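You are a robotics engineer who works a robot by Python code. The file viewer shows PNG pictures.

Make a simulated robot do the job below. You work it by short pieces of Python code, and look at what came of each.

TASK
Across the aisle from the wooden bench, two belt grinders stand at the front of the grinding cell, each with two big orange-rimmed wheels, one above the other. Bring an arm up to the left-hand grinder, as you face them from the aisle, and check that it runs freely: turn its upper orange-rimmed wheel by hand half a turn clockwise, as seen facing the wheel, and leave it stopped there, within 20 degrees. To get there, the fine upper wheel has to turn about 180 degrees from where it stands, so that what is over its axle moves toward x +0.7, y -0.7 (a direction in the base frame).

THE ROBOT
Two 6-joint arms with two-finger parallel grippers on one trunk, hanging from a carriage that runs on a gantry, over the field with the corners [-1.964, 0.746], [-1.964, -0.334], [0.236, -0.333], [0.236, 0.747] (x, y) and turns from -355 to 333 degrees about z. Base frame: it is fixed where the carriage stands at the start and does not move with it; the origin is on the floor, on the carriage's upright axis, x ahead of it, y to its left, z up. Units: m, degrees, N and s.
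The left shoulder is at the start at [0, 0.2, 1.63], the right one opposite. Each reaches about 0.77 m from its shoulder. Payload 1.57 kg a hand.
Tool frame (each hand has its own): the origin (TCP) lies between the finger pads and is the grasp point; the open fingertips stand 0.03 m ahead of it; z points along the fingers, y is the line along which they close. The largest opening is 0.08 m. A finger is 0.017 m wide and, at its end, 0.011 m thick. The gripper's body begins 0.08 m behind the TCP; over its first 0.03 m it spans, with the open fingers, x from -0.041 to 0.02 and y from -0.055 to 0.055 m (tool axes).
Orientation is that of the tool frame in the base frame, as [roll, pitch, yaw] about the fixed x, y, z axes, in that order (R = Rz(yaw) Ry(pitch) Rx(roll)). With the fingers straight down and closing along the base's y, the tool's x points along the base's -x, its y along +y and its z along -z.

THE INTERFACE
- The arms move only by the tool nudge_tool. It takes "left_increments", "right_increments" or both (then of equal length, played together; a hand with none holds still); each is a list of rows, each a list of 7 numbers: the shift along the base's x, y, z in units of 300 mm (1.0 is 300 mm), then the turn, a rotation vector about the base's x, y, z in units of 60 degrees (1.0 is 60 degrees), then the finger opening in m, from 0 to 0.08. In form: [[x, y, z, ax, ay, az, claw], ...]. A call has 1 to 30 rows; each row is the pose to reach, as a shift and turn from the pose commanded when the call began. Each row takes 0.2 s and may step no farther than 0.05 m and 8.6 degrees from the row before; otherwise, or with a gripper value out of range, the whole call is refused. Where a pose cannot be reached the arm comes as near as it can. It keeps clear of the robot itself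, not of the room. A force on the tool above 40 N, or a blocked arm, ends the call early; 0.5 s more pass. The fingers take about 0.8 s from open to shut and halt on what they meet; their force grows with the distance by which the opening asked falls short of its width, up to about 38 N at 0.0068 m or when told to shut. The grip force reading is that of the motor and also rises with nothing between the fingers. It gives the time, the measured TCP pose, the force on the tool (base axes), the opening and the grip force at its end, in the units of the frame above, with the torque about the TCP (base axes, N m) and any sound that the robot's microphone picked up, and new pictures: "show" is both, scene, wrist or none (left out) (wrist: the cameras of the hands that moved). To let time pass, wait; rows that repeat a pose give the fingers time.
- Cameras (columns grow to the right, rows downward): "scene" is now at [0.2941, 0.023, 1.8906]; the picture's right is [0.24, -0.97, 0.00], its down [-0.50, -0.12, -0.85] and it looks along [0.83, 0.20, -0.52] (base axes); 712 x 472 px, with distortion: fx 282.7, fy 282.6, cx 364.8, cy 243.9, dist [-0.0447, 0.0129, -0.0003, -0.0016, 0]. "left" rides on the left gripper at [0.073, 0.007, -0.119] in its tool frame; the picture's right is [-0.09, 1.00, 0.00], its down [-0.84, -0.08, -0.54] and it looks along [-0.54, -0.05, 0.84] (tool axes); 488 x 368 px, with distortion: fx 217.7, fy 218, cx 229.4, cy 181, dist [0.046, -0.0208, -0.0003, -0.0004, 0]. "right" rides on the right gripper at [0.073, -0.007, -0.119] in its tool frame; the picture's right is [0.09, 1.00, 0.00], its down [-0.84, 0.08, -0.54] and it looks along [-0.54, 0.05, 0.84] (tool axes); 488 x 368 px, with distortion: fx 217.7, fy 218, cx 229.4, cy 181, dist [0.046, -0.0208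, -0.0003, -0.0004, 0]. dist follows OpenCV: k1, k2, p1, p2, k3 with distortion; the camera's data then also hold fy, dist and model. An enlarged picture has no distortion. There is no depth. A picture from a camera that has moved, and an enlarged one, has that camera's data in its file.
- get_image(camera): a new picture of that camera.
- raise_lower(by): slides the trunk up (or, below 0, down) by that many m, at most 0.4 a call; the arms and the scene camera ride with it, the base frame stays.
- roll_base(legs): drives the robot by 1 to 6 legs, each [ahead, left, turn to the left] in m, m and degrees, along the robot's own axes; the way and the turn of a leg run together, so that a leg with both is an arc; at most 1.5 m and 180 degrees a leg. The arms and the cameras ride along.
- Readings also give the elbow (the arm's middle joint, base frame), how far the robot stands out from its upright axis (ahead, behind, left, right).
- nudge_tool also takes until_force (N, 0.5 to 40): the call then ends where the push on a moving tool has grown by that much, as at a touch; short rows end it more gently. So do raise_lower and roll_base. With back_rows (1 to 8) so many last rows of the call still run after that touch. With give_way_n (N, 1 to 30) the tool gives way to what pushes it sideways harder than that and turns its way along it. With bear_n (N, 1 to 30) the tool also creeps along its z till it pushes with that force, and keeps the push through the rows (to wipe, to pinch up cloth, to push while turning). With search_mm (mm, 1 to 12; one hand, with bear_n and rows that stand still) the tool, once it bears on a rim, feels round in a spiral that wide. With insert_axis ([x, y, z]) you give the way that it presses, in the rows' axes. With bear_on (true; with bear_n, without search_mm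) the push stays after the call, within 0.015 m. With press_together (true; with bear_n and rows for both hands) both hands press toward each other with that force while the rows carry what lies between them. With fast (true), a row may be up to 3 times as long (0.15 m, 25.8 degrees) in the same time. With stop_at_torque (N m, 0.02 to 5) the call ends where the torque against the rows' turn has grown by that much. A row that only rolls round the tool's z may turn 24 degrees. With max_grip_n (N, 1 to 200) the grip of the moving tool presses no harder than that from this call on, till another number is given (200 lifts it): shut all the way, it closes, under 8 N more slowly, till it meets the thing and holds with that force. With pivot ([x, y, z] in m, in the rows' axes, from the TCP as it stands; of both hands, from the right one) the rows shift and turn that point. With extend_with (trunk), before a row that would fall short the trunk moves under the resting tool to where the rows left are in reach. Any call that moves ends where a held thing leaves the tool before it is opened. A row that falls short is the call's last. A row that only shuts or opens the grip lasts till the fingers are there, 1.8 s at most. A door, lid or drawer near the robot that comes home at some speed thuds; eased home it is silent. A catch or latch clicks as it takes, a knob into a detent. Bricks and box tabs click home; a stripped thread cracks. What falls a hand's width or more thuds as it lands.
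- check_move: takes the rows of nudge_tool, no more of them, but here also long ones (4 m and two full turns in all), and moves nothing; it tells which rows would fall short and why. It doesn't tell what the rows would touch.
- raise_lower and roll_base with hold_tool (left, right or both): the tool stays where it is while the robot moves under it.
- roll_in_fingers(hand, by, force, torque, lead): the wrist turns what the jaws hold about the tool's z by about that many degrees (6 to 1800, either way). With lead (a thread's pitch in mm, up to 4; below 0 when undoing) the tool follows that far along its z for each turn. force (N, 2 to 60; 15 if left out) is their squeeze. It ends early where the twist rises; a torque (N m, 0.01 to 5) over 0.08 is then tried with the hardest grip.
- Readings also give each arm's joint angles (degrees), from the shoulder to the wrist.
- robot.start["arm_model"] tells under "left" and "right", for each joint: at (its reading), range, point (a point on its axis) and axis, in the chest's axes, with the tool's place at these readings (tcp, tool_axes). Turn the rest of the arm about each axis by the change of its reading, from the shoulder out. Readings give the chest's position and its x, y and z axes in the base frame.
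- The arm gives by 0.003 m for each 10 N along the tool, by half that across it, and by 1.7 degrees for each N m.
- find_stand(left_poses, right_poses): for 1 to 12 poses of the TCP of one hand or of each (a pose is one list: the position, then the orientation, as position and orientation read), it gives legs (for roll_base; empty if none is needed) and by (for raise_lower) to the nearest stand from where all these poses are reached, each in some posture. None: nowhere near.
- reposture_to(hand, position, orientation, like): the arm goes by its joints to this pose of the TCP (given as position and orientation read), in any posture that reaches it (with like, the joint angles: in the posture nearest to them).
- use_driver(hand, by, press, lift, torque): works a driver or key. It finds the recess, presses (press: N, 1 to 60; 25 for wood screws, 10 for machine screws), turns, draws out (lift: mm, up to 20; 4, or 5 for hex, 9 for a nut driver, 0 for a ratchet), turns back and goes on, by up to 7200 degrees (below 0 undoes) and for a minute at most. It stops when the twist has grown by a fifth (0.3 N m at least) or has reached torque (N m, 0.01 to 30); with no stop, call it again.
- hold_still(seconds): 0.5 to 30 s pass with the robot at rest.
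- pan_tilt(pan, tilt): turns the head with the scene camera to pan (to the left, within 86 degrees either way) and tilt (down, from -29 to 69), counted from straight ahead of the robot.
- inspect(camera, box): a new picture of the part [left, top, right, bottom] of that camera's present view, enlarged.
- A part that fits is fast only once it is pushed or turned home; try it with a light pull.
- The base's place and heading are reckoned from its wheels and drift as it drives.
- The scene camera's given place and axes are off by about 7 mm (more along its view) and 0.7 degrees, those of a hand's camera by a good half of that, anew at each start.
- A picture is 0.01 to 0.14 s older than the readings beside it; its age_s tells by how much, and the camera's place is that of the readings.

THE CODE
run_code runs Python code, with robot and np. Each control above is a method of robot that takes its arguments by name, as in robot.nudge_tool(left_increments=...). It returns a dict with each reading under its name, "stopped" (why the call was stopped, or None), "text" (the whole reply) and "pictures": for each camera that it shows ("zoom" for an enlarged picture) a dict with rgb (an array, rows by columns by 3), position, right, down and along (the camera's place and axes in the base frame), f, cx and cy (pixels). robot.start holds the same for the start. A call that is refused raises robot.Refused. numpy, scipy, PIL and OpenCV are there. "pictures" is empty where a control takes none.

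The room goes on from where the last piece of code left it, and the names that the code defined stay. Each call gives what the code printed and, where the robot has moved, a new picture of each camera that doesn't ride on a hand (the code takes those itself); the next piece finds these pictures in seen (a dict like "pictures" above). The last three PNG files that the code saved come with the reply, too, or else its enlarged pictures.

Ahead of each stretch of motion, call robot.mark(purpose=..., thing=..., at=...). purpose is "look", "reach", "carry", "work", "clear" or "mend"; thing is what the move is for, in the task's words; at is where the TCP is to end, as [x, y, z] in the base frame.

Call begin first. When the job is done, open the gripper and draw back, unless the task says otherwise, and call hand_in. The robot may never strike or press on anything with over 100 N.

Request:
begin()

```text
The code runs in /workdir/runs/start0.
time: 0.0
left_position: [0.2289, 0.199, 1.0005]
left_orientation: [180.0, 28.6, -179.9]
left_ft_force: [0.0, 0.4, 0.0]
left_wrist_torque: [0.02, -0.04, 0.04]
left_finger_gap: 0.0803
left_gripper_force: 0.2
left_joint angles: [0.0, -20.1, 0.0, 82.9, 0.0, -34.2, 0.0]
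left_elbow: [-0.0733, 0.1971, 1.3335]
right_position: [0.3561, -0.1748, 0.9993]
right_orientation: [-180.0, 0.0, 180.0]
right_ft_force: [0.3, 0.2, 0.2]
right_wrist_torque: [-0.02, 0.02, -0.01]
right_finger_gap: 0.0798
right_gripper_force: 0.1
right_joint angles: [-3.9, 30.8, 0.0, 24.2, 0.0, -55.0, 3.9]
right_elbow: [0.1846, -0.1842, 1.387]
trunk travel left (down, up): [-0.63, 0.006]
robot x, y, heading: [-0.0004, 0.001, -0.1]
stands out: [0.397, 0.133, 0.263, 0.267]
chest position: [-0.0002, -0.0004, 1.6307]
chest axes: [[1.0, 0.0, 0.0], [0.0, 1.0, 0.0], [0.0, 0.0, 1.0]]
head pan, tilt: [13.8, 31.3]
at 0 s; pictures: scene
```

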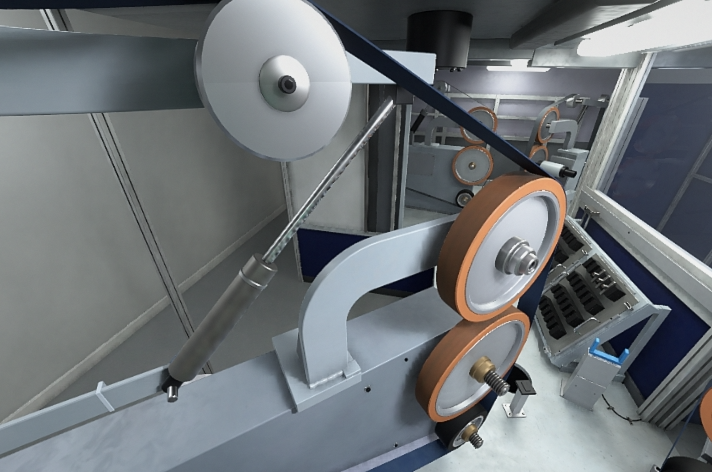

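```python
import json
from PIL import Image
s=robot.start
for k,v in s.items():
    if k not in('pictures','text'): print(k,v)
for k,p in s['pictures'].items():
    print(k,{a:b for a,b in p.items() if a!='rgb'})
r=robot.get_image(camera='scene'); sc0=r['pictures']['scene']
Image.fromarray(sc0['rgb']).resize((1424,944),Image.LANCZOS).save('sc0.png')
for c in('left','right'):
    r=robot.get_image(camera=c); p=r['pictures'][c]
    globals()[c+'0']=p
    print(c,{a:b for a,b in p.items() if a!='rgb'})
    Image.fromarray(p['rgb']).resize((976,736),Image.LANCZOS).save(c+'0.png')
```

```text
stopped None
time 0.0
left_position [0.2289, 0.199, 1.0005]
left_orientation [180.0, 28.6, -179.9]
left_ft_force [0.0, 0.4, 0.0]
left_wrist_torque [0.02, -0.04, 0.04]
left_finger_gap 0.0803
left_gripper_force 0.2
left_joint angles [0.0, -20.1, 0.0, 82.9, 0.0, -34.2, 0.0]
left_elbow [-0.0733, 0.1971, 1.3335]
right_position [0.3561, -0.1748, 0.9993]
right_orientation [-180.0, 0.0, 180.0]
right_ft_force [0.3, 0.2, 0.2]
right_wrist_torque [-0.02, 0.02, -0.01]
right_finger_gap 0.0798
right_gripper_force 0.1
right_joint angles [-3.9, 30.8, 0.0, 24.2, 0.0, -55.0, 3.9]
right_elbow [0.1846, -0.1842, 1.387]
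trunk travel left (down, up) [-0.63, 0.006]
robot x, y, heading [-0.0004, 0.001, -0.1]
stands out [0.397, 0.133, 0.263, 0.267]
chest position [-0.0002, -0.0004, 1.6307]
chest axes [[1.0, 0.0, 0.0], [0.0, 1.0, 0.0], [0.0, 0.0, 1.0]]
head pan, tilt [13.8, 31.3]
arm_model {'left': {'at': [0.0, -20.08, 0.0, 82.9, 0.01, -34.18, -0.01], 'range': [[-107.0, 107.0], [-66.0, 124.0], [0.0, 0.0], [2.0, 147.0], [-164.0, 164.0], [-55.0, 115.0], [-172.0, 172.0]], 'point': [[0.0, 0.1996, 0.0952], [0.0, 0.1996, 0.0], [-0.0312, 0.1996, -0.0853], [-0.0726, 0.1996, -0.2959], [-0.021, 0.1996, -0.36], [0.1213, 0.1996, -0.4331], [0.1548, 0.1996, -0.4945]], 'axis': [[0.0, 0.0, 1.0], [-0.0001, -1.0, 0.0], [0.0, 0.0, 0.0], [-0.0001, -1.0, 0.0], [-0.8896, 0.0, 0.4568], [0.0, -1.0, 0.0001], [-0.4794, 0.0001, 0.8776]], 'slides': [False, False, False, False, False, False, False], 'tcp': [0.2291, 0.1995, -0.6305], 'tool_axes': [[-0.8776, 0.0002, -0.4794], [0.0002, 1.0, 0.0], [0.4794, -0.0001, -0.8776]]}, 'right': {'at': [-3.87, 30.8, 0.0, 24.21, 0.0, -55.0, 3.87], 'range': [[-107.0, 107.0], [-66.0, 124.0], [0.0, 0.0], [2.0, 147.0], [-164.0, 164.0], [-55.0, 115.0], [-172.0, 172.0]], 'point': [[0.0, -0.1996, 0.0952], [0.0, -0.1996, 0.0], [0.0464, -0.1964, -0.078], [0.1834, -0.1872, -0.243], [0.2258, -0.1843, -0.3136], [0.3564, -0.1755, -0.4053], [0.3564, -0.1755, -0.4753]], 'axis': [[0.0, 0.0, -1.0], [0.0674, -0.9977, 0.0], [0.0, 0.0, 0.0], [0.0674, -0.9977, 0.0], [0.8173, 0.0552, -0.5735], [0.0674, -0.9977, 0.0], [0.0001, 0.0, -1.0]], 'slides': [False, False, False, False, False, False, False], 'tcp': [0.3564, -0.1755, -0.6303], 'tool_axes': [[-1.0, 0.0, -0.0001], [0.0, 1.0, 0.0], [0.0001, 0.0, -1.0]]}}
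scene {'position': array([0.2941, 0.023 , 1.8906]), 'right': array([ 0.2378, -0.9713,  0.    ]), 'down': array([-0.5041, -0.1234, -0.8548]), 'along': array([ 0.8303,  0.2033, -0.519 ]), 'f': 282.7, 'cx': 364.8, 'cy': 243.9, 'fy': 282.6, 'dist': array([-0.0447,  0.0129, -0.0003, -0.0016,  0.    ]), 'model': 'radial', 'age_s': 0.044}
right {'position': array([ 0.2834, -0.1823,  1.1187]), 'right': array([-9.260e-02,  9.958e-01, -7.000e-04]), 'down': array([0.8365, 0.0782, 0.5424]), 'along': array([ 0.5402,  0.0496, -0.8401]), 'f': 217.7, 'cx': 229.4, 'cy': 181.0, 'fy': 218.0, 'dist': array([ 0.046 , -0.0208, -0.0003, -0.0004,  0.    ]), 'model': 'radial', 'age_s': 0.031}
left {'position': array([0.1077, 0.2066, 1.069 ]), 'right': array([0.0827, 0.9955, 0.0447]), 'down': array([ 0.4749, -0.0789,  0.8765]), 'along': array([ 0.8761, -0.0513, -0.4794]), 'f': 217.7, 'cx': 229.4, 'cy': 181.0, 'fy': 218.0, 'dist': array([ 0.046 , -0.0208, -0.0003, -0.0004,  0.    ]), 'model': 'radial', 'age_s': 0.036}
left {'position': array([0.1077, 0.2066, 1.069 ]), 'right': array([0.0827, 0.9955, 0.0447]), 'down': array([ 0.4749, -0.0789,  0.8765]), 'along': array([ 0.8761, -0.0513, -0.4794]), 'f': 217.7, 'cx': 229.4, 'cy': 181.0, 'fy': 218.0, 'dist': array([ 0.046 , -0.0208, -0.0003, -0.0004,  0.    ]), 'model': 'radial', 'age_s': 0.036}
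right {'position': array([ 0.2834, -0.1823,  1.1187]), 'right': array([-9.260e-02,  9.958e-01, -7.000e-04]), 'down': array([0.8365, 0.0782, 0.5424]), 'along': array([ 0.5402,  0.0496, -0.8401]), 'f': 217.7, 'cx': 229.4, 'cy': 181.0, 'fy': 218.0, 'dist': array([ 0.046 , -0.0208, -0.0003, -0.0004,  0.    ]), 'model': 'radial', 'age_s': 0.031}
at 0 s; pictures: sc0.png, left0.png, right0.png
```

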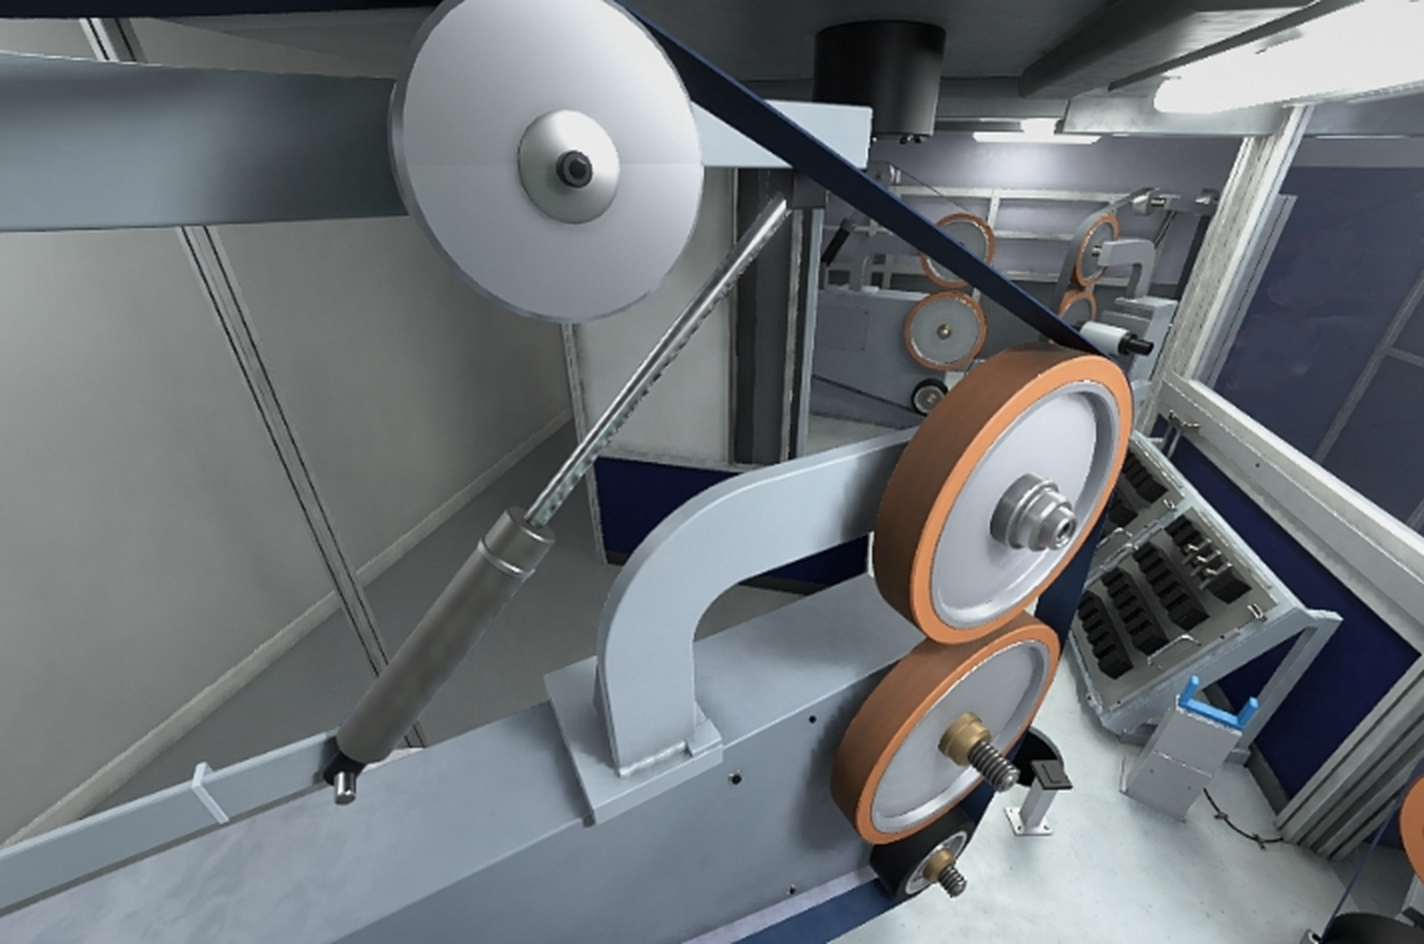

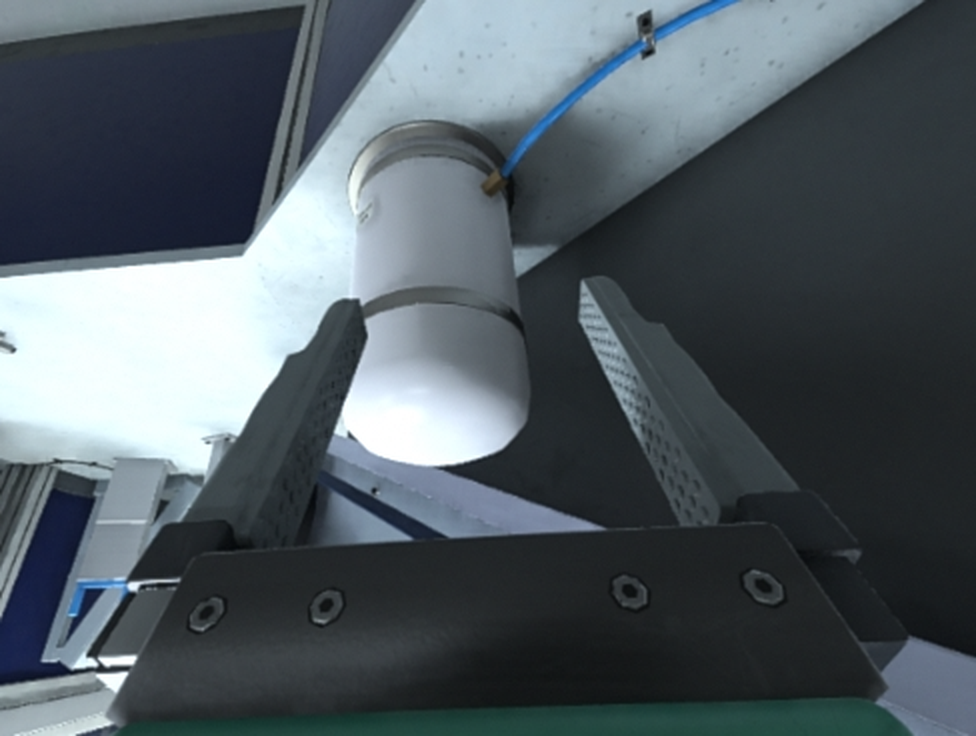

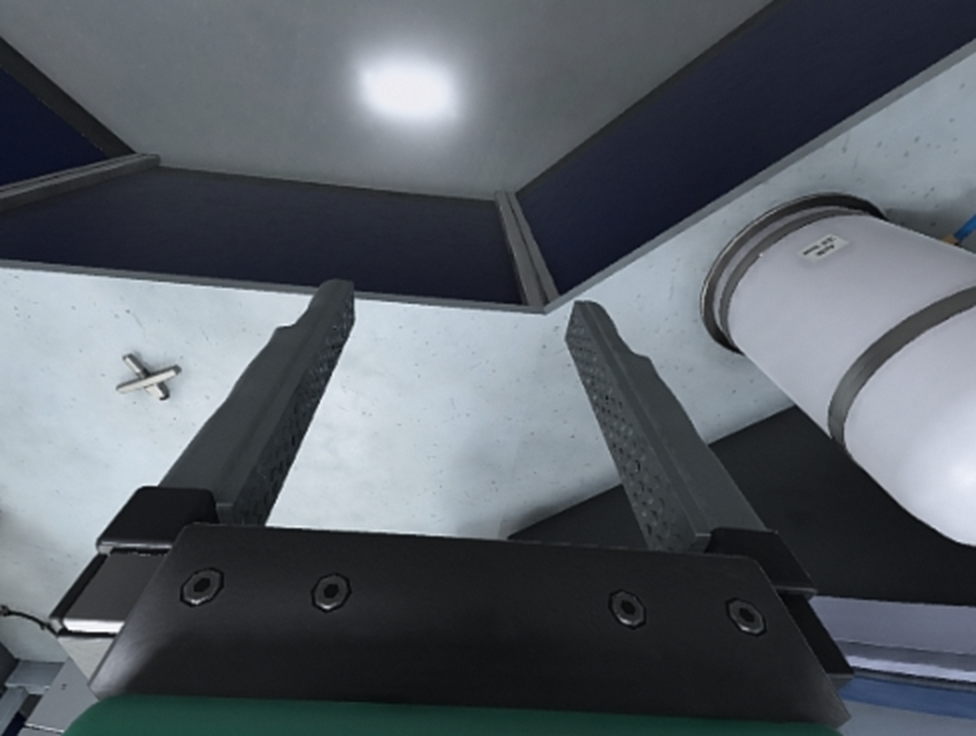

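```python
r=robot.inspect(camera='scene',box=[410,160,600,335]); z0=r['pictures']['zoom']
print({a:b for a,b in z0.items() if a!='rgb'}, z0['rgb'].shape)
Image.fromarray(z0['rgb']).save('z0.png')
r=robot.inspect(camera='scene',box=[390,290,580,465]); z1=r['pictures']['zoom']
Image.fromarray(z1['rgb']).save('z1.png')
r=robot.inspect(camera='scene',box=[480,140,600,240]); z2=r['pictures']['zoom']
Image.fromarray(z2['rgb']).save('z2.png')
```

```text
{'position': array([0.2941, 0.023 , 1.8906]), 'right': array([ 0.2378, -0.9713,  0.    ]), 'down': array([-0.5041, -0.1234, -0.8548]), 'along': array([ 0.8303,  0.2033, -0.519 ]), 'f': 742.5, 'cx': -23.0, 'cy': 227.1, 'age_s': 0.044} (475, 712, 3)
at 0 s; pictures: z0.png, z1.png, z2.png
```

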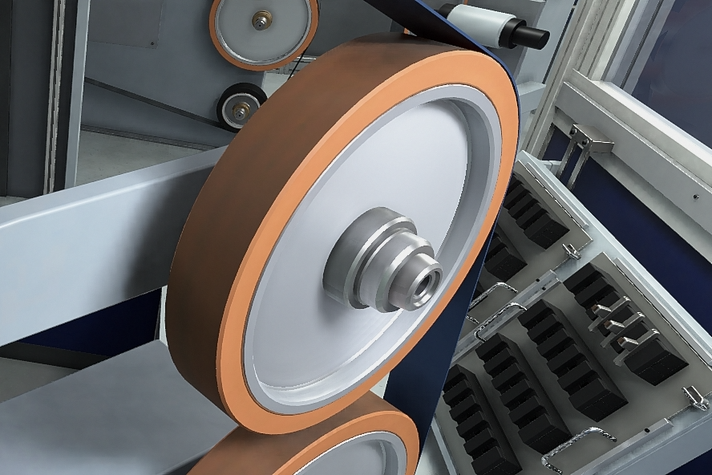

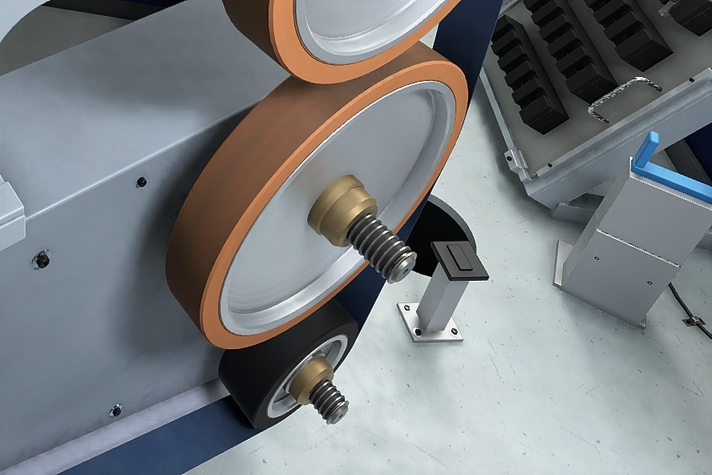

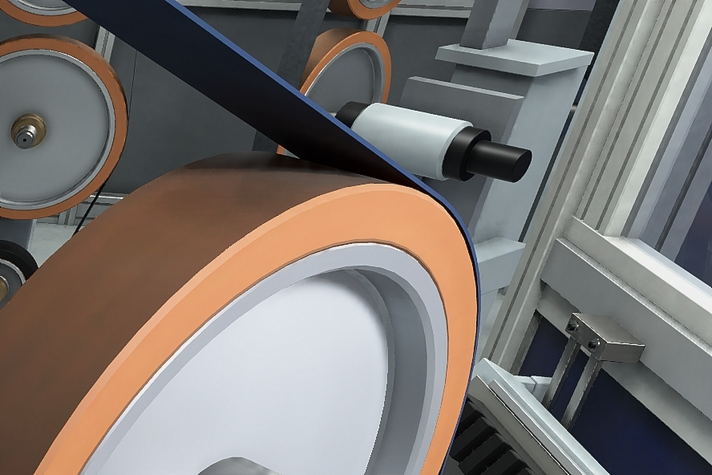

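```python
robot.mark(purpose='look',thing='the two belt grinders',at=[0.3561,-0.1748,0.9993])
r=robot.pan_tilt(pan=-45,tilt=31.3); sc1=r['pictures']['scene']
print({a:b for a,b in sc1.items() if a!='rgb'})
Image.fromarray(sc1['rgb']).resize((1424,944),Image.LANCZOS).save('sc1.png')
```

```text
{'position': array([ 0.2686, -0.0685,  1.8906]), 'right': array([-0.7066, -0.7076,  0.    ]), 'down': array([-0.3672,  0.3667, -0.8548]), 'along': array([ 0.6049, -0.604 , -0.519 ]), 'f': 282.7, 'cx': 364.8, 'cy': 243.9, 'fy': 282.6, 'dist': array([-0.0447,  0.0129, -0.0003, -0.0016,  0.    ]), 'model': 'radial', 'age_s': 0.018}
at 2 s; pictures: scene, sc1.png
```

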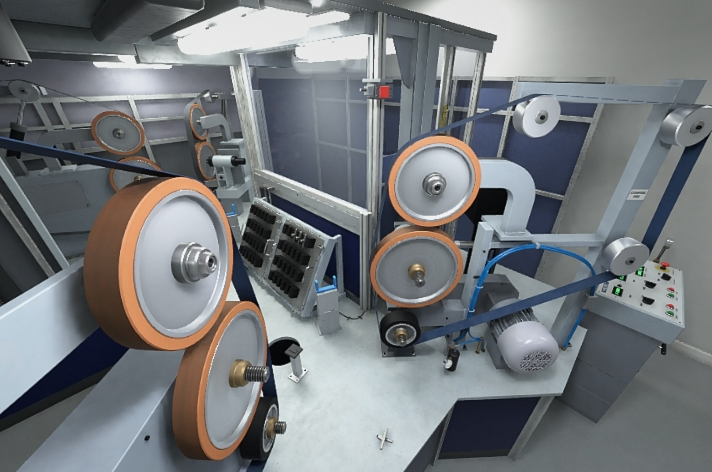

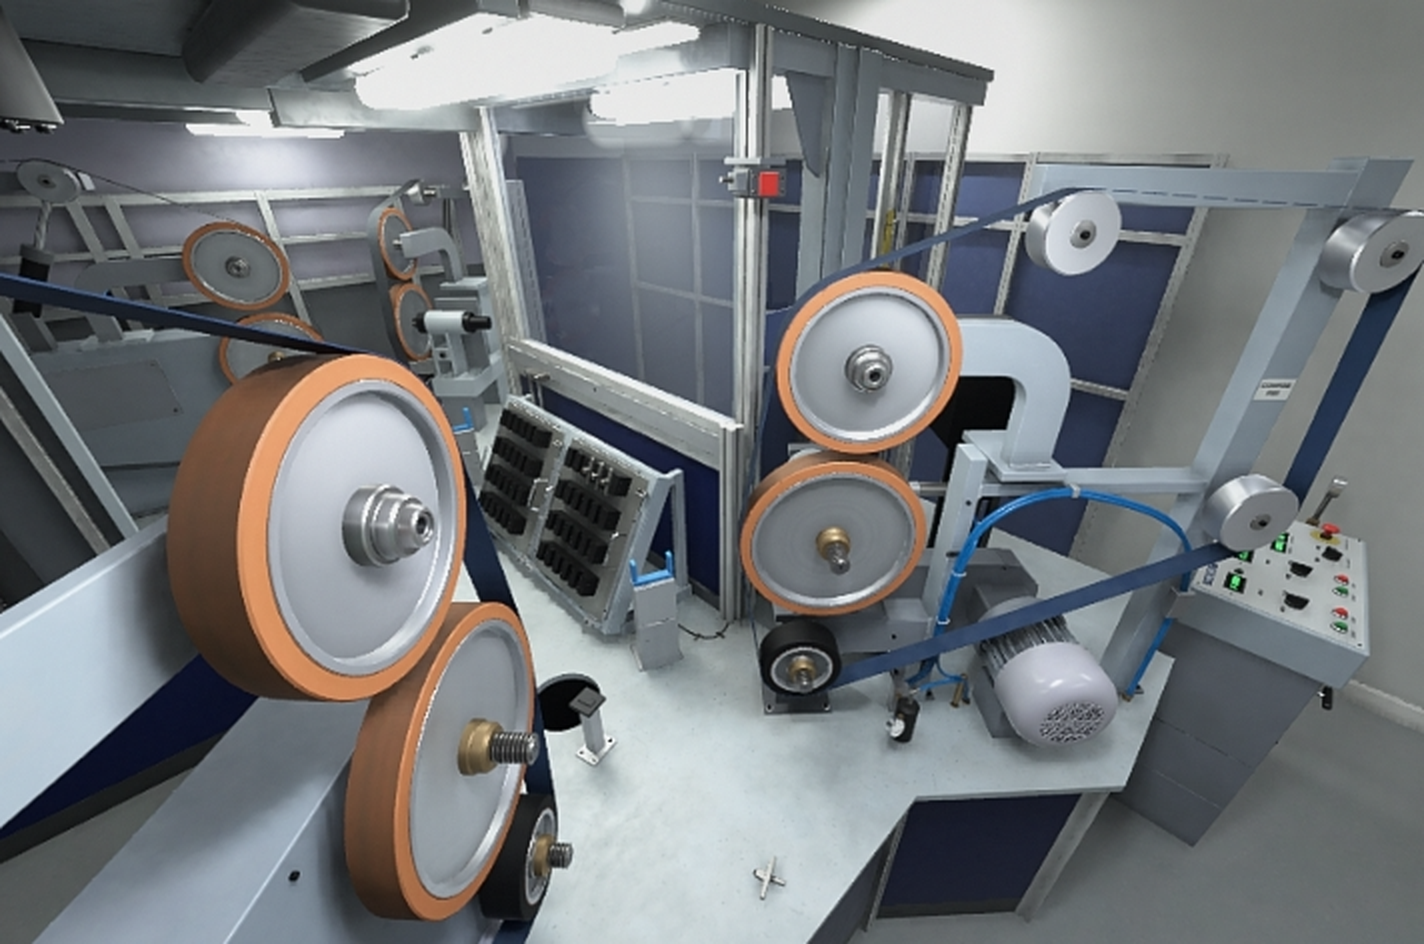

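```python
r=robot.inspect(camera='scene',box=[70,165,260,360]); z3=r['pictures']['zoom']
print({a:b for a,b in z3.items() if a!='rgb'}, z3['rgb'].shape)
Image.fromarray(z3['rgb']).resize((z3['rgb'].shape[1]*2,z3['rgb'].shape[0]*2),Image.LANCZOS).save('z3.png')
Image.fromarray(z0['rgb']).resize((z0['rgb'].shape[1]*2,z0['rgb'].shape[0]*2),Image.LANCZOS).save('z0.png')
r=robot.inspect(camera='scene',box=[150,225,240,300]); z4=r['pictures']['zoom']
print({a:b for a,b in z4.items() if a!='rgb'}, z4['rgb'].shape)
Image.fromarray(z4['rgb']).resize((z4['rgb'].shape[1]*2,z4['rgb'].shape[0]*2),Image.LANCZOS).save('z4.png')
```

```text
{'position': array([ 0.2686, -0.0685,  1.8906]), 'right': array([-0.7066, -0.7076,  0.    ]), 'down': array([-0.3672,  0.3667, -0.8548]), 'along': array([ 0.6049, -0.604 , -0.519 ]), 'f': 665.2, 'cx': 837.8, 'cy': 191.5, 'age_s': 0.018} (475, 712, 3)
{'position': array([ 0.2686, -0.0685,  1.8906]), 'right': array([-0.7066, -0.7076,  0.    ]), 'down': array([-0.3672,  0.3667, -0.8548]), 'along': array([ 0.6049, -0.604 , -0.519 ]), 'f': 1753.1, 'cx': 1424.9, 'cy': 119.0, 'age_s': 0.018} (475, 712, 3)
at 2 s; pictures: z3.png, z0.png, z4.png
```

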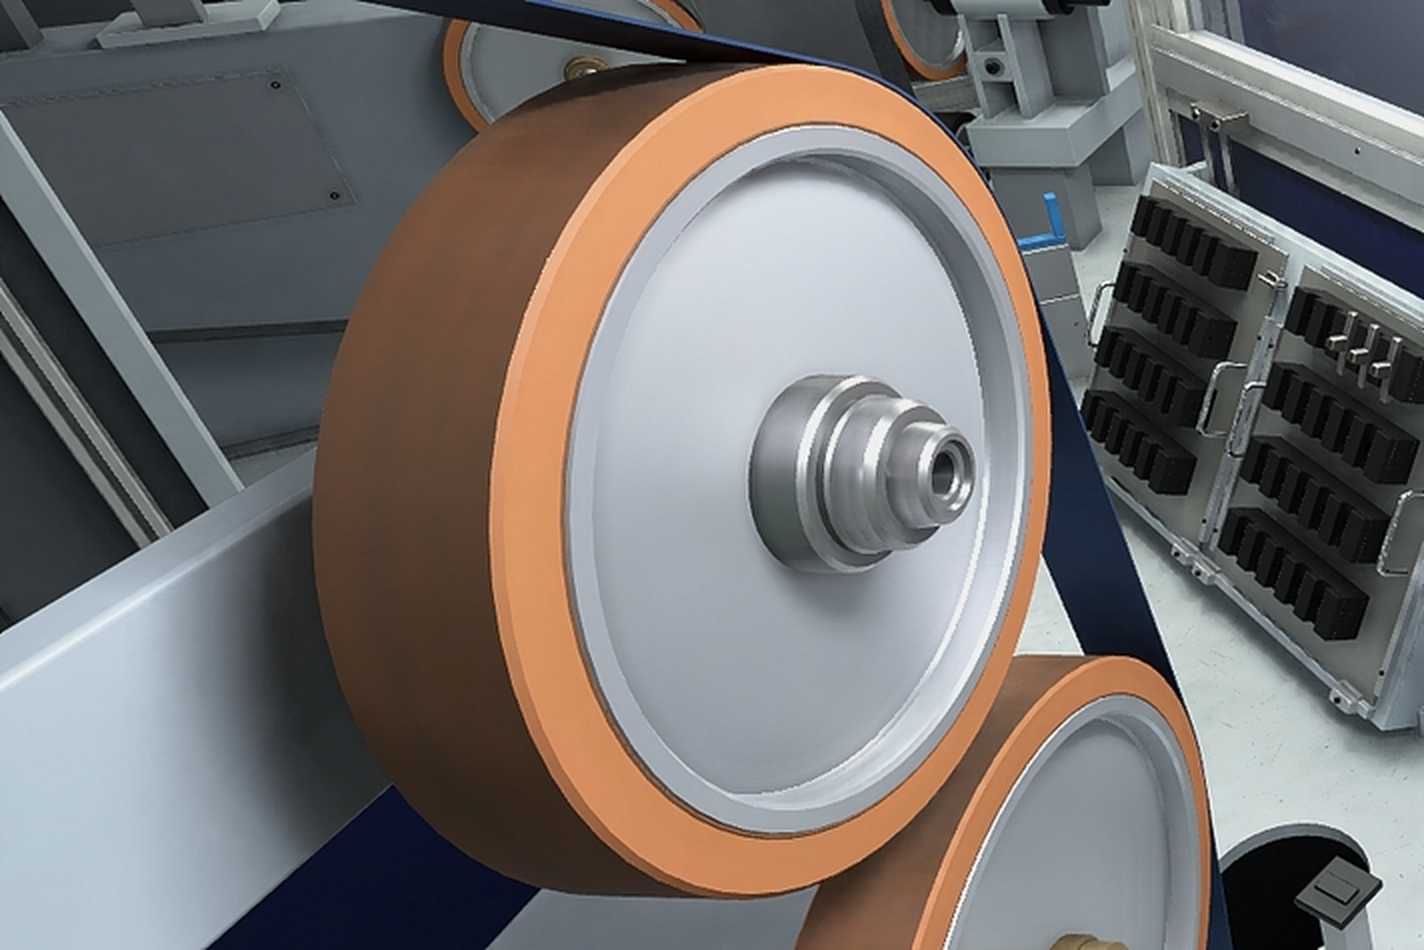

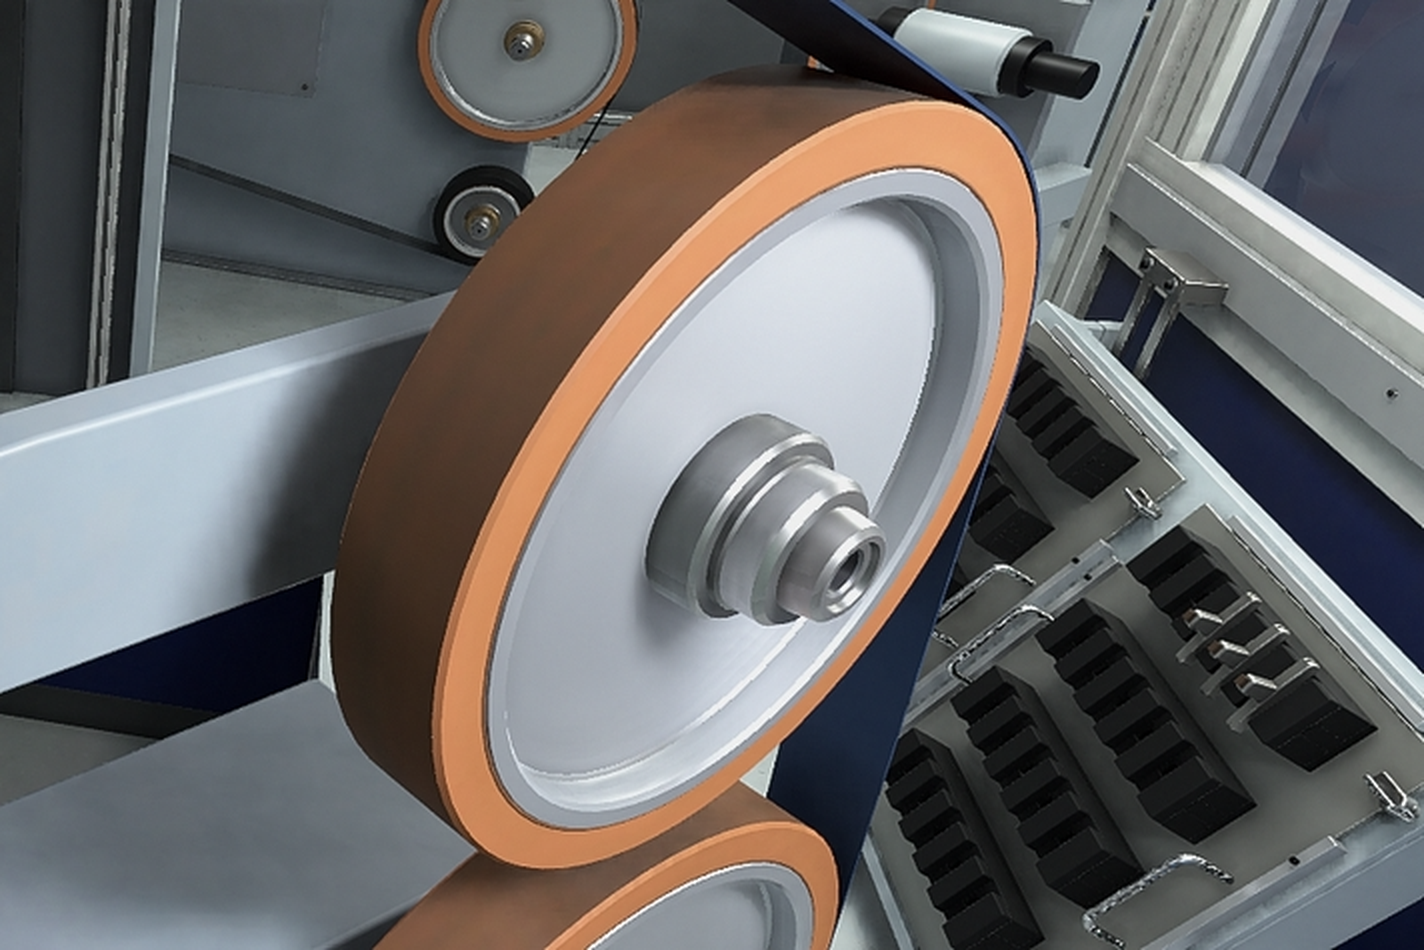

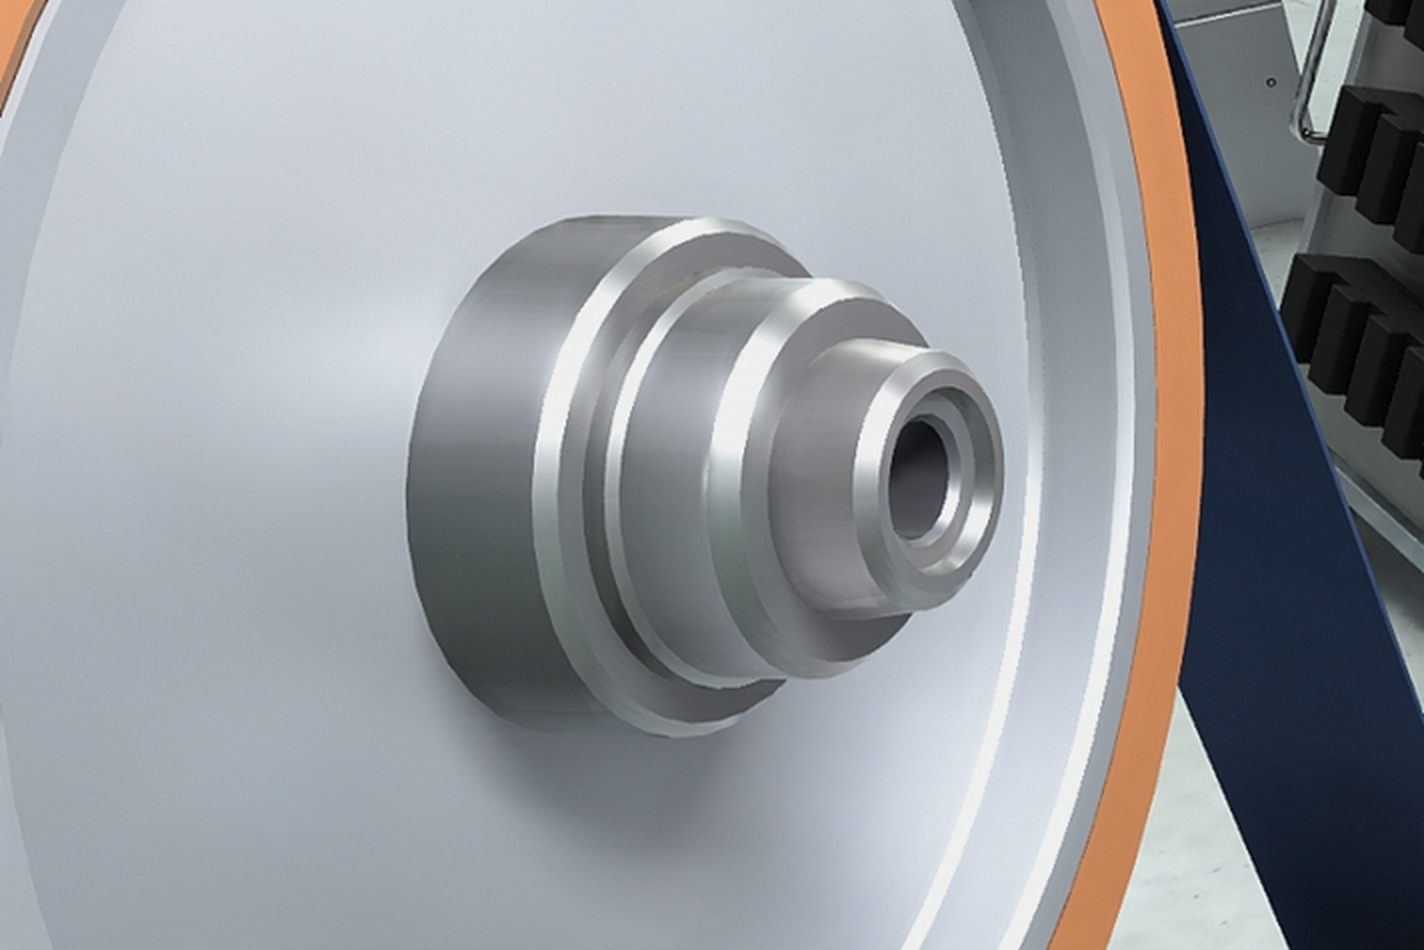

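```python
import cv2
from scipy.optimize import least_squares
from scipy.spatial.transform import Rotation as Rot
def ray(p,uv):
    uv=np.atleast_2d(np.array(uv,float))
    if 'dist' in p:
        K=np.array([[p['f'],0,p['cx']],[0,p['fy'],p['cy']],[0,0,1]])
        xy=cv2.undistortPoints(uv[:,None,:],K,np.array(p['dist']))[:,0]
    else: xy=(uv-[p['cx'],p['cy']])/p['f']
    d=p['along']+xy[:,:1]*p['right']+xy[:,1:]*p['down']
    return d/np.linalg.norm(d,axis=1,keepdims=True)
def proj(p,X):
    X=np.atleast_2d(X)-p['position']
    c=np.stack([X@p['right'],X@p['down'],X@p['along']],1)
    if 'dist' in p:
        K=np.array([[p['f'],0,p['cx']],[0,p['fy'],p['cy']],[0,0,1]])
        return cv2.projectPoints(c,np.zeros(3),np.zeros(3),K,np.array(p['dist']))[0][:,0]
    return c[:,:2]/c[:,2:]*p['f']+[p['cx'],p['cy']]
def tri(obs):
    A=np.zeros((3,3));b=np.zeros(3)
    for p,uv in obs:
        d=ray(p,uv)[0];M=np.eye(3)-np.outer(d,d);A+=M;b+=M@p['position']
    X=np.linalg.solve(A,b)
    return X,[np.round(proj(p,X)[0]-uv,1) for p,uv in obs]
print('tip',tri([(z0,(855/2,572/2)),(z4,(941/2,480/2))]))
def inner_edge(p,seed):
    im=p['rgb'].astype(int)
    m=((im[...,0]-im[...,2])>45)&(im[...,0]>150)
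    m=cv2.morphologyEx(m.astype(np.uint8),cv2.MORPH_CLOSE,np.ones((3,3),np.uint8))
    n,l=cv2.connectedComponents((1-m).astype(np.uint8),connectivity=4)
    reg=(l==l[seed[1],seed[0]]).astype(np.uint8)
    c=max(cv2.findContours(reg,cv2.RETR_EXTERNAL,cv2.CHAIN_APPROX_NONE)[0],key=len)[:,0]
    return c.astype(float)
e0=inner_edge(z0,(400,160)); e3=inner_edge(z3,(400,140)); print(len(e0),len(e3))
def nrm(a,b): return np.array([np.cos(a)*np.cos(b),np.sin(a)*np.cos(b),np.sin(b)])
def res(x,views):
    C=x[:3];n=nrm(x[3],x[4]);o=[]
    for p,e in views:
        d=ray(p,e[::4]);t=((C-p['position'])@n)/(d@n);P=p['position']+t[:,None]*d
        o.append((np.linalg.norm(P-C,axis=1)-x[5])/x[5])
    return np.concatenate(o)
f=least_squares(res,[0.85,-0.18,1.55,np.pi/4,0,0.14],args=([(z0,e0),(z3,e3)],),loss='soft_l1',f_scale=0.005)
print(f.x[:3],np.degrees(f.x[3:5]),f.x[5],np.std(f.fun))
```

```text
tip (array([ 0.7271098 , -0.16051095,  1.61722859]), [array([-0.6,  2. ]), array([-1.4, -4.4])])
802 866
[ 0.75036283 -0.13649123  1.61662782] [43.46739343 -0.59070132] 0.12201430916436055 0.008189097568382948
at 2 s; pictures: none, as the robot has not moved
```

```python
am=s['arm_model']['right']
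def fk(q,chest=np.zeros(3),A=np.eye(3),pts=False):
    R=np.eye(3);t=np.zeros(3);P=[]
    for i in range(7):
        ax=np.array(am['axis'][i]);p=np.array(am['point'][i]);P.append(R@p+t)
        if np.linalg.norm(ax)<.5: continue
        Ri=Rot.from_rotvec(ax/np.linalg.norm(ax)*np.radians(q[i]-am['at'][i])).as_matrix()
        t=t+R@(p-Ri@p);R=R@Ri
    T=R@np.array(am['tcp'])+t;Rt=R@np.array(am['tool_axes']).T
    if pts: return [chest+A@p for p in P]
    return chest+A@T,A@Rt
idx=[0,1,3,4,5,6]
def ik(P,Rm,q0,chest,A=np.eye(3)):
    def g(x):
        q=np.zeros(7);q[idx]=x;T,Rt=fk(q,chest,A)
        return np.r_[(T-P)*5,Rot.from_matrix(Rt@Rm.T).as_rotvec()]
    f=least_squares(g,np.array(q0,float)[idx]);q=np.zeros(7);q[idx]=f.x
    return q,np.linalg.norm(f.fun)
def toolR(n,phi):
    # phi: clock angle (deg, clockwise from up, facing the wheel) of tool x
    up=np.array([0,0,1.]);rt=np.cross(n,up);rt/=np.linalg.norm(rt);up=np.cross(rt,n)
    x=np.cos(np.radians(phi))*up+np.sin(np.radians(phi))*rt
    return np.stack([x,np.cross(n,x),n],1)
np.set_printoptions(precision=4,suppress=True,linewidth=150)
n=nrm(np.pi/4,0);tip=np.array([0.727,-0.1605,1.617])
for b in[(0.1,-0.31),(0.12,-0.32),(0.1,-0.2)]:
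  for sc in(0.96,1,1.05):
    tp=sc1['position']+(tip-sc1['position'])*sc
    o=[]
    for d in(-0.05,0.015):
        q,e=ik(tp+d*n,toolR(n,90),[-20,55,70,0,-40,-90,0][:2]+[0,70,0,-40,-90],np.array([*b,1.6307]));o.append((np.round(q),round(e,3)))
    print(b,sc,o)
# other things
print('lower stud tip',tri([(sc0,(1008/2,777/2)),(sc1,(533/2,748/2))]))
print('black wheel stud',tri([(sc0,(957/2,886/2)),(sc1,(569/2,855/2))]))
print('platform corner',tri([(left0,(243/2,256/2)),(right0,(545/2,314/2))]))
print('cross key',tri([(sc1,(770/2,877/2)),(right0,(150/2,380/2))]))
print('fork tip',tri([(sc0,(1195/2,678/2)),(sc1,(635/2,561/2))]))
r=robot.inspect(camera='scene',box=[250,260,400,400]); z5=r['pictures']['zoom']
Image.fromarray(z5['rgb']).resize((1424,950),Image.LANCZOS).save('z5.png')
Image.fromarray(z1['rgb']).resize((1424,950),Image.LANCZOS).save('z1.png')
r=robot.inspect(camera='scene',box=[60,80,290,230]); z6=r['pictures']['zoom']
Image.fromarray(z6['rgb']).save('z6.png')
```

```text
(0.1, -0.31) 0.96 [(array([ -21.,   53.,    0.,   85.,   31.,  -53., -110.]), np.float64(0.0)), (array([ -24.,   64.,    0.,   58.,   36.,  -38., -119.]), np.float64(0.0))]
(0.1, -0.31) 1 [(array([ -20.,   54.,    0.,   79.,   35.,  -49., -114.]), np.float64(0.0)), (array([ -23.,   67.,    0.,   48.,   43.,  -34., -128.]), np.float64(0.0))]
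(0.1, -0.31) 1.05 [(array([ -18.,   56.,    0.,   70.,   40.,  -44., -121.]), np.float64(0.0)), (array([ -21.,   75.,    0.,   27.,   64.,  -26., -152.]), np.float64(0.0))]
(0.12, -0.32) 0.96 [(array([ -23.,   51.,    0.,   91.,   27.,  -55., -107.]), np.float64(0.0)), (array([ -26.,   61.,    0.,   66.,   30.,  -41., -114.]), np.float64(0.0))]
(0.12, -0.32) 1 [(array([ -22.,   52.,    0.,   85.,   31.,  -51., -110.]), np.float64(0.0)), (array([ -25.,   63.,    0.,   58.,   36.,  -36., -120.]), np.float64(0.0))]
(0.12, -0.32) 1.05 [(array([ -20.,   53.,    0.,   77.,   36.,  -46., -116.]), np.float64(0.0)), (array([ -23.,   68.,    0.,   44.,   47.,  -31., -133.]), np.float64(0.0))]
(0.1, -0.2) 0.96 [(array([  -7.,   49.,    0.,   95.,   44.,  -62., -114.]), np.float64(0.0)), (array([ -12.,   57.,    0.,   75.,   45.,  -52., -121.]), np.float64(0.0))]
(0.1, -0.2) 1 [(array([  -6.,   50.,    0.,   88.,   47.,  -59., -119.]), np.float64(0.0)), (array([ -11.,   59.,    0.,   67.,   49.,  -48., -128.]), np.float64(0.0))]
(0.1, -0.2) 1.05 [(array([  -5.,   52.,    0.,   80.,   51.,  -55., -126.]), np.float64(0.0)), (array([ -10.,   63.,    0.,   55.,   57.,  -44., -138.]), np.float64(0.0))]
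lower stud tip (array([ 0.6979, -0.1842,  1.3175]), [array([-0.3,  1.3]), array([-0.4, -1.2])])
black wheel stud (array([ 0.7121, -0.1913,  1.0432]), [array([-0.2,  0.7]), array([-0.2, -0.6])])
platform corner (array([ 0.4886, -0.0689,  0.6918]), [array([-0.3, -0.4]), array([0.2, 0.5])])
cross key (array([ 0.5701, -0.4727,  0.7504]), [array([-0.6,  0.1]), array([-1.1, -0.5])])
fork tip (array([ 1.116 , -0.6169,  1.1043]), [array([-0.2,  0.8]), array([-0.2, -0.6])])
at 2 s; pictures: z5.png, z1.png, z6.png
```

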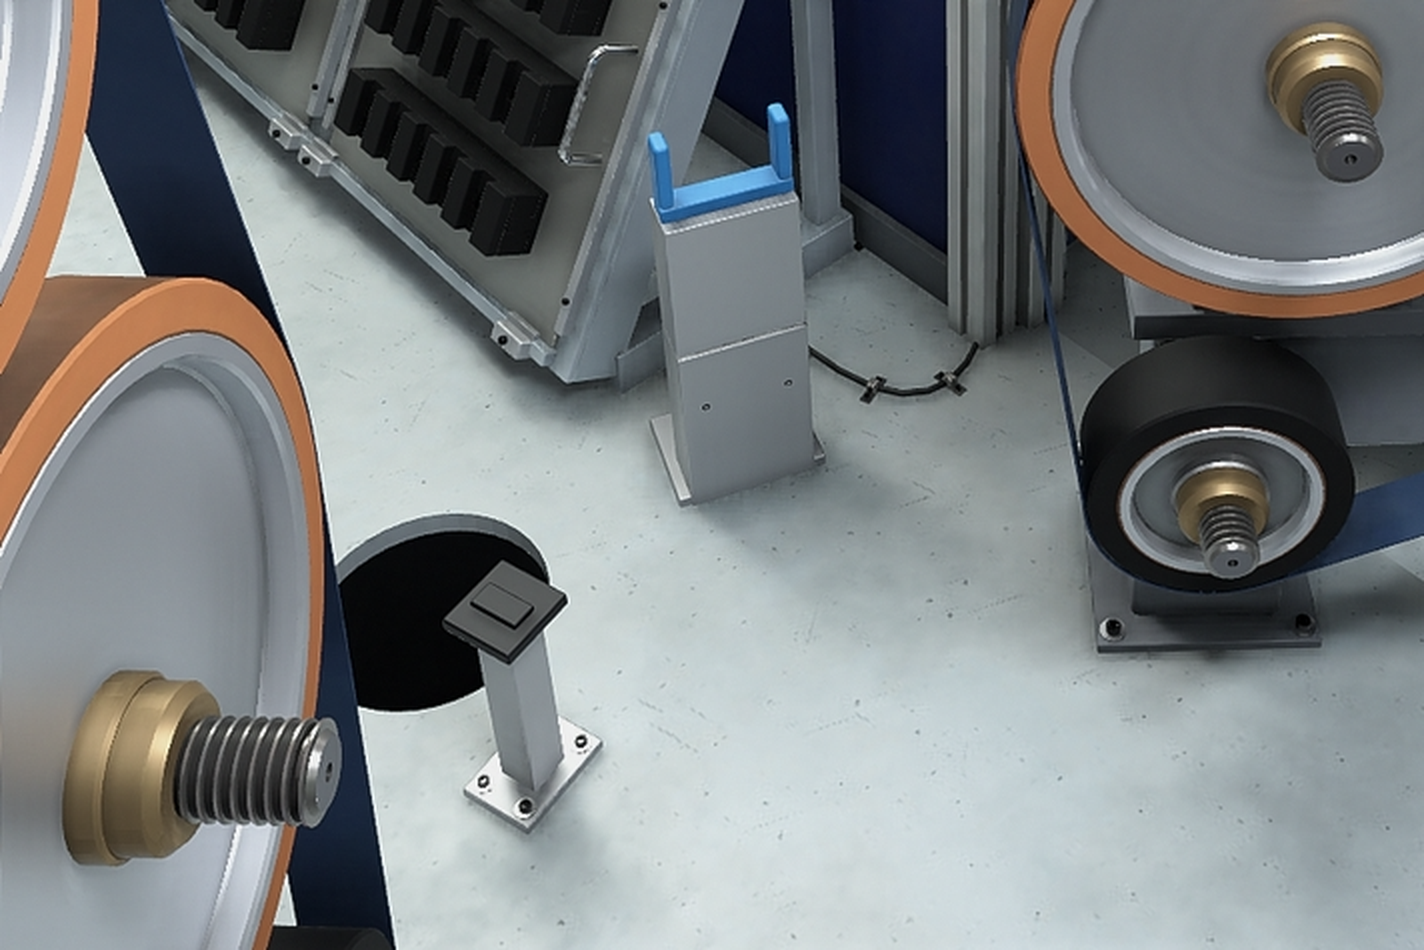

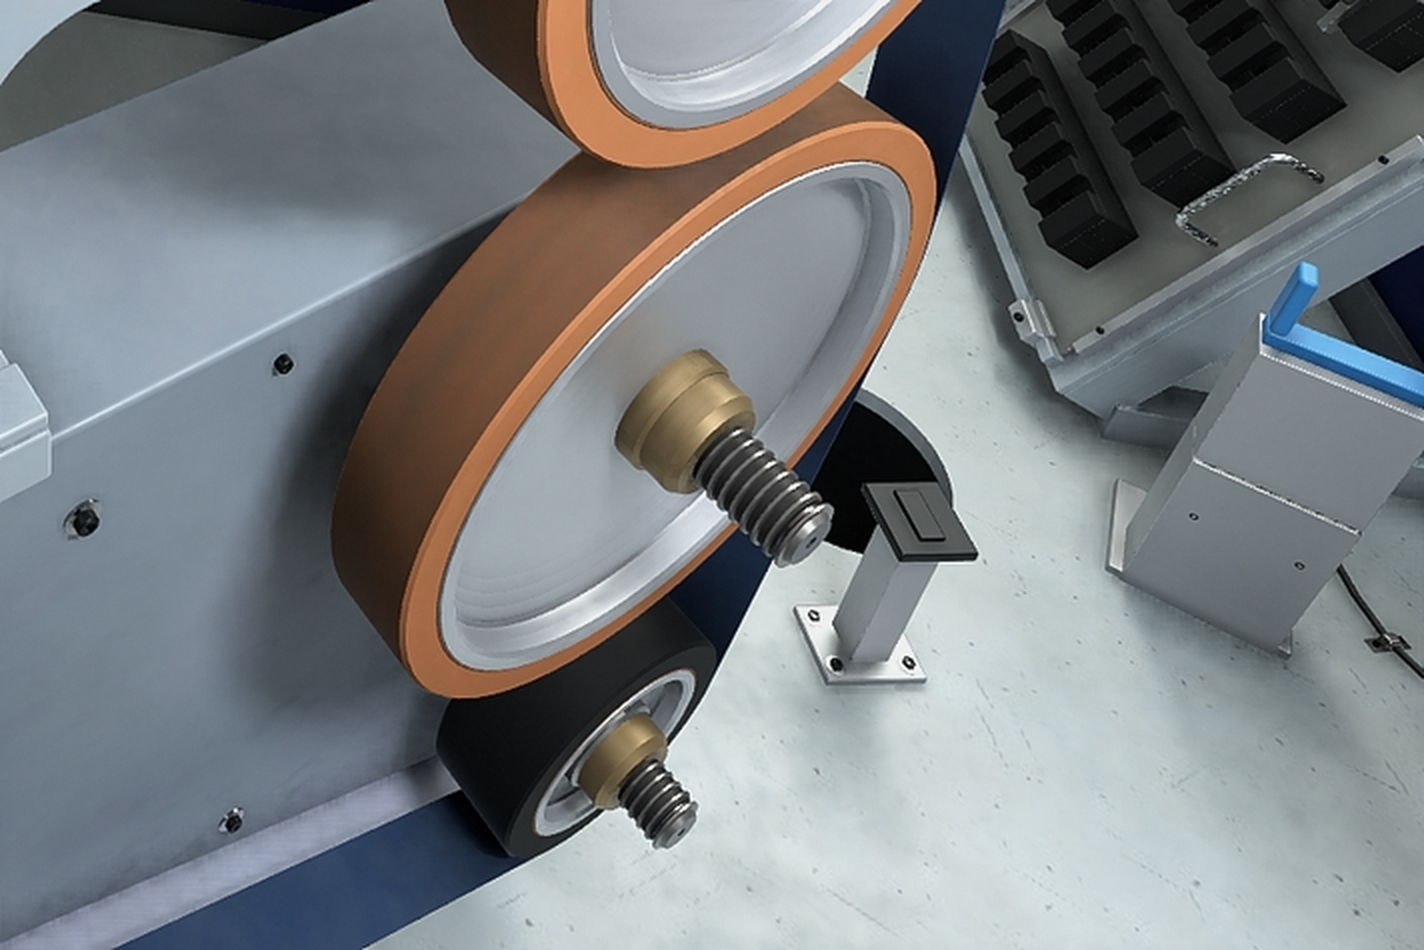

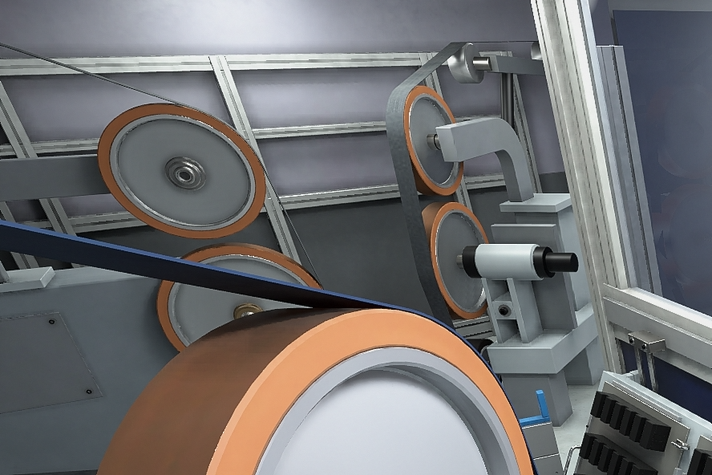

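```python
h=lambda u,v:((u+.5)/2-.5,(v+.5)/2-.5)
tracks=[
[(z0,h(855,572)),(z4,h(941,480))],
[(z1,h(813,615)),(z5,h(483,781))],
[(z1,h(836,665)),(z5,h(525,806))],
[(z1,h(909,663)),(z5,h(581,741))],
[(z1,h(1194,516)),(z5,h(706,407))],
[(z1,h(1299,565)),(z5,h(788,383))],
[(z1,h(1019,317)),(z5,h(502,340))],
[(z1,h(1100,330)),(z5,h(566,301))],
[(z1,h(1383,159)),(z5,h(663,5))],
[(z1,h(811,541)),(z5,h(329,772))],
[(z0,h(1391,393)),(z3,h(1358,151))],
[(z0,h(304,87)),(z3,h(335,196))],
[(z1,h(1306,267)),(z5,h(657,136)),(left0,h(70,618))],
]
def corr(p,e):
    if p['position'][2]<1.5 or p.get('hand'): return p
    B=np.stack([p['right'],p['down'],p['along']],1);B2=B@Rot.from_rotvec(e[:3]).as_matrix()
    q=dict(p);q['right'],q['down'],q['along']=B2.T;q['position']=p['position']+B@e[3:6];return q
def g(e):
    o=[e[:3]/np.radians(.5),e[3:]/0.006]
    for k,t in enumerate(tracks[:-1]):
        ob=[(corr(p,e),uv) for p,uv in t];X,_=tri(ob)
        o+=[(proj(p,X)[0]-uv)/0.6*700/p['f'] for p,uv in ob]
        if k in(1,2,3): o.append([(X[2]-0.74)/0.04])
    return np.concatenate(o)
f=least_squares(g,np.zeros(6),x_scale=0.01);e=f.x;print(np.degrees(e[:3]),e[3:],np.std(f.fun))
for t in tracks: print(tri(t)[0],tri([(corr(p,e),uv) for p,uv in t]))
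f=least_squares(res,[0.85,-0.18,1.55,np.pi/4,0,0.14],args=([(corr(z0,e),e0),(corr(z3,e),e3)],),loss='soft_l1',f_scale=0.005)
print(f.x[:3],np.degrees(f.x[3:5]),f.x[5],np.std(f.fun))
```

```text
[ 1.0544  0.2339 -0.1886] [-0.0087  0.0005 -0.0008] 0.5023763045773301
[ 0.7278 -0.1606  1.6169] (array([ 0.7516, -0.1625,  1.6129]), [array([-0.3,  0.9]), array([-0.7, -2.1])])
[ 0.9166 -0.3231  0.9241] (array([ 1.0659, -0.3893,  0.7368]), [array([-0. , -0.3]), array([0.1, 0.2])])
[ 0.885  -0.3304  0.9273] (array([ 1.0276, -0.3979,  0.7404]), [array([ 0. , -0.6]), array([0.2, 0.6])])
[ 0.8963 -0.3749  0.9279] (array([ 1.0407, -0.4514,  0.7425]), [array([-0. , -0.3]), array([0.1, 0.3])])
[ 0.9971 -0.5476  0.9908] (array([ 1.1485, -0.6504,  0.8369]), [array([-0.1,  0.1]), array([-0.1, -0.1])])
[ 0.9758 -0.5975  0.9917] (array([ 1.1253, -0.7116,  0.8352]), [array([-0.1,  0.1]), array([-0.1, -0.1])])
[ 1.1632 -0.4997  0.9649] (array([ 1.3493, -0.5955,  0.8059]), [array([-0.1, -0.1]), array([0. , 0.1])])
[ 1.1458 -0.5423  0.9846] (array([ 1.3233, -0.6432,  0.8342]), [array([-0.1, -0. ]), array([-0.,  0.])])
[ 1.1858 -0.6716  1.1493] (array([ 1.3264, -0.7655,  1.0645]), [array([-0.1,  0.2]), array([-0.1, -0.1])])
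[ 0.6888 -0.1842  1.3236] (array([ 0.7421, -0.2001,  1.2706]), [array([-0. , -0.2]), array([0.1, 0.2])])
[ 1.6073 -0.8653  1.3018] (array([ 1.7439, -0.947 ,  1.2732]), [array([-0.2,  0.2]), array([-0. , -0.1])])
[2.5546 0.0313 1.2143] (array([3.1578, 0.0406, 1.0788]), [array([-0. , -0.1]), array([0.1, 0.1])])
[ 1.1464 -0.6618  1.0604] (array([ 1.1748, -0.6786,  1.0606]), [array([21.9, 15. ]), array([18.,  2.]), array([14.7,  1.5])])
[ 0.7777 -0.1381  1.6113] [43.3049 -0.069 ] 0.1279335017668296 0.004531037126011194
at 2 s; pictures: none, as the robot has not moved
```

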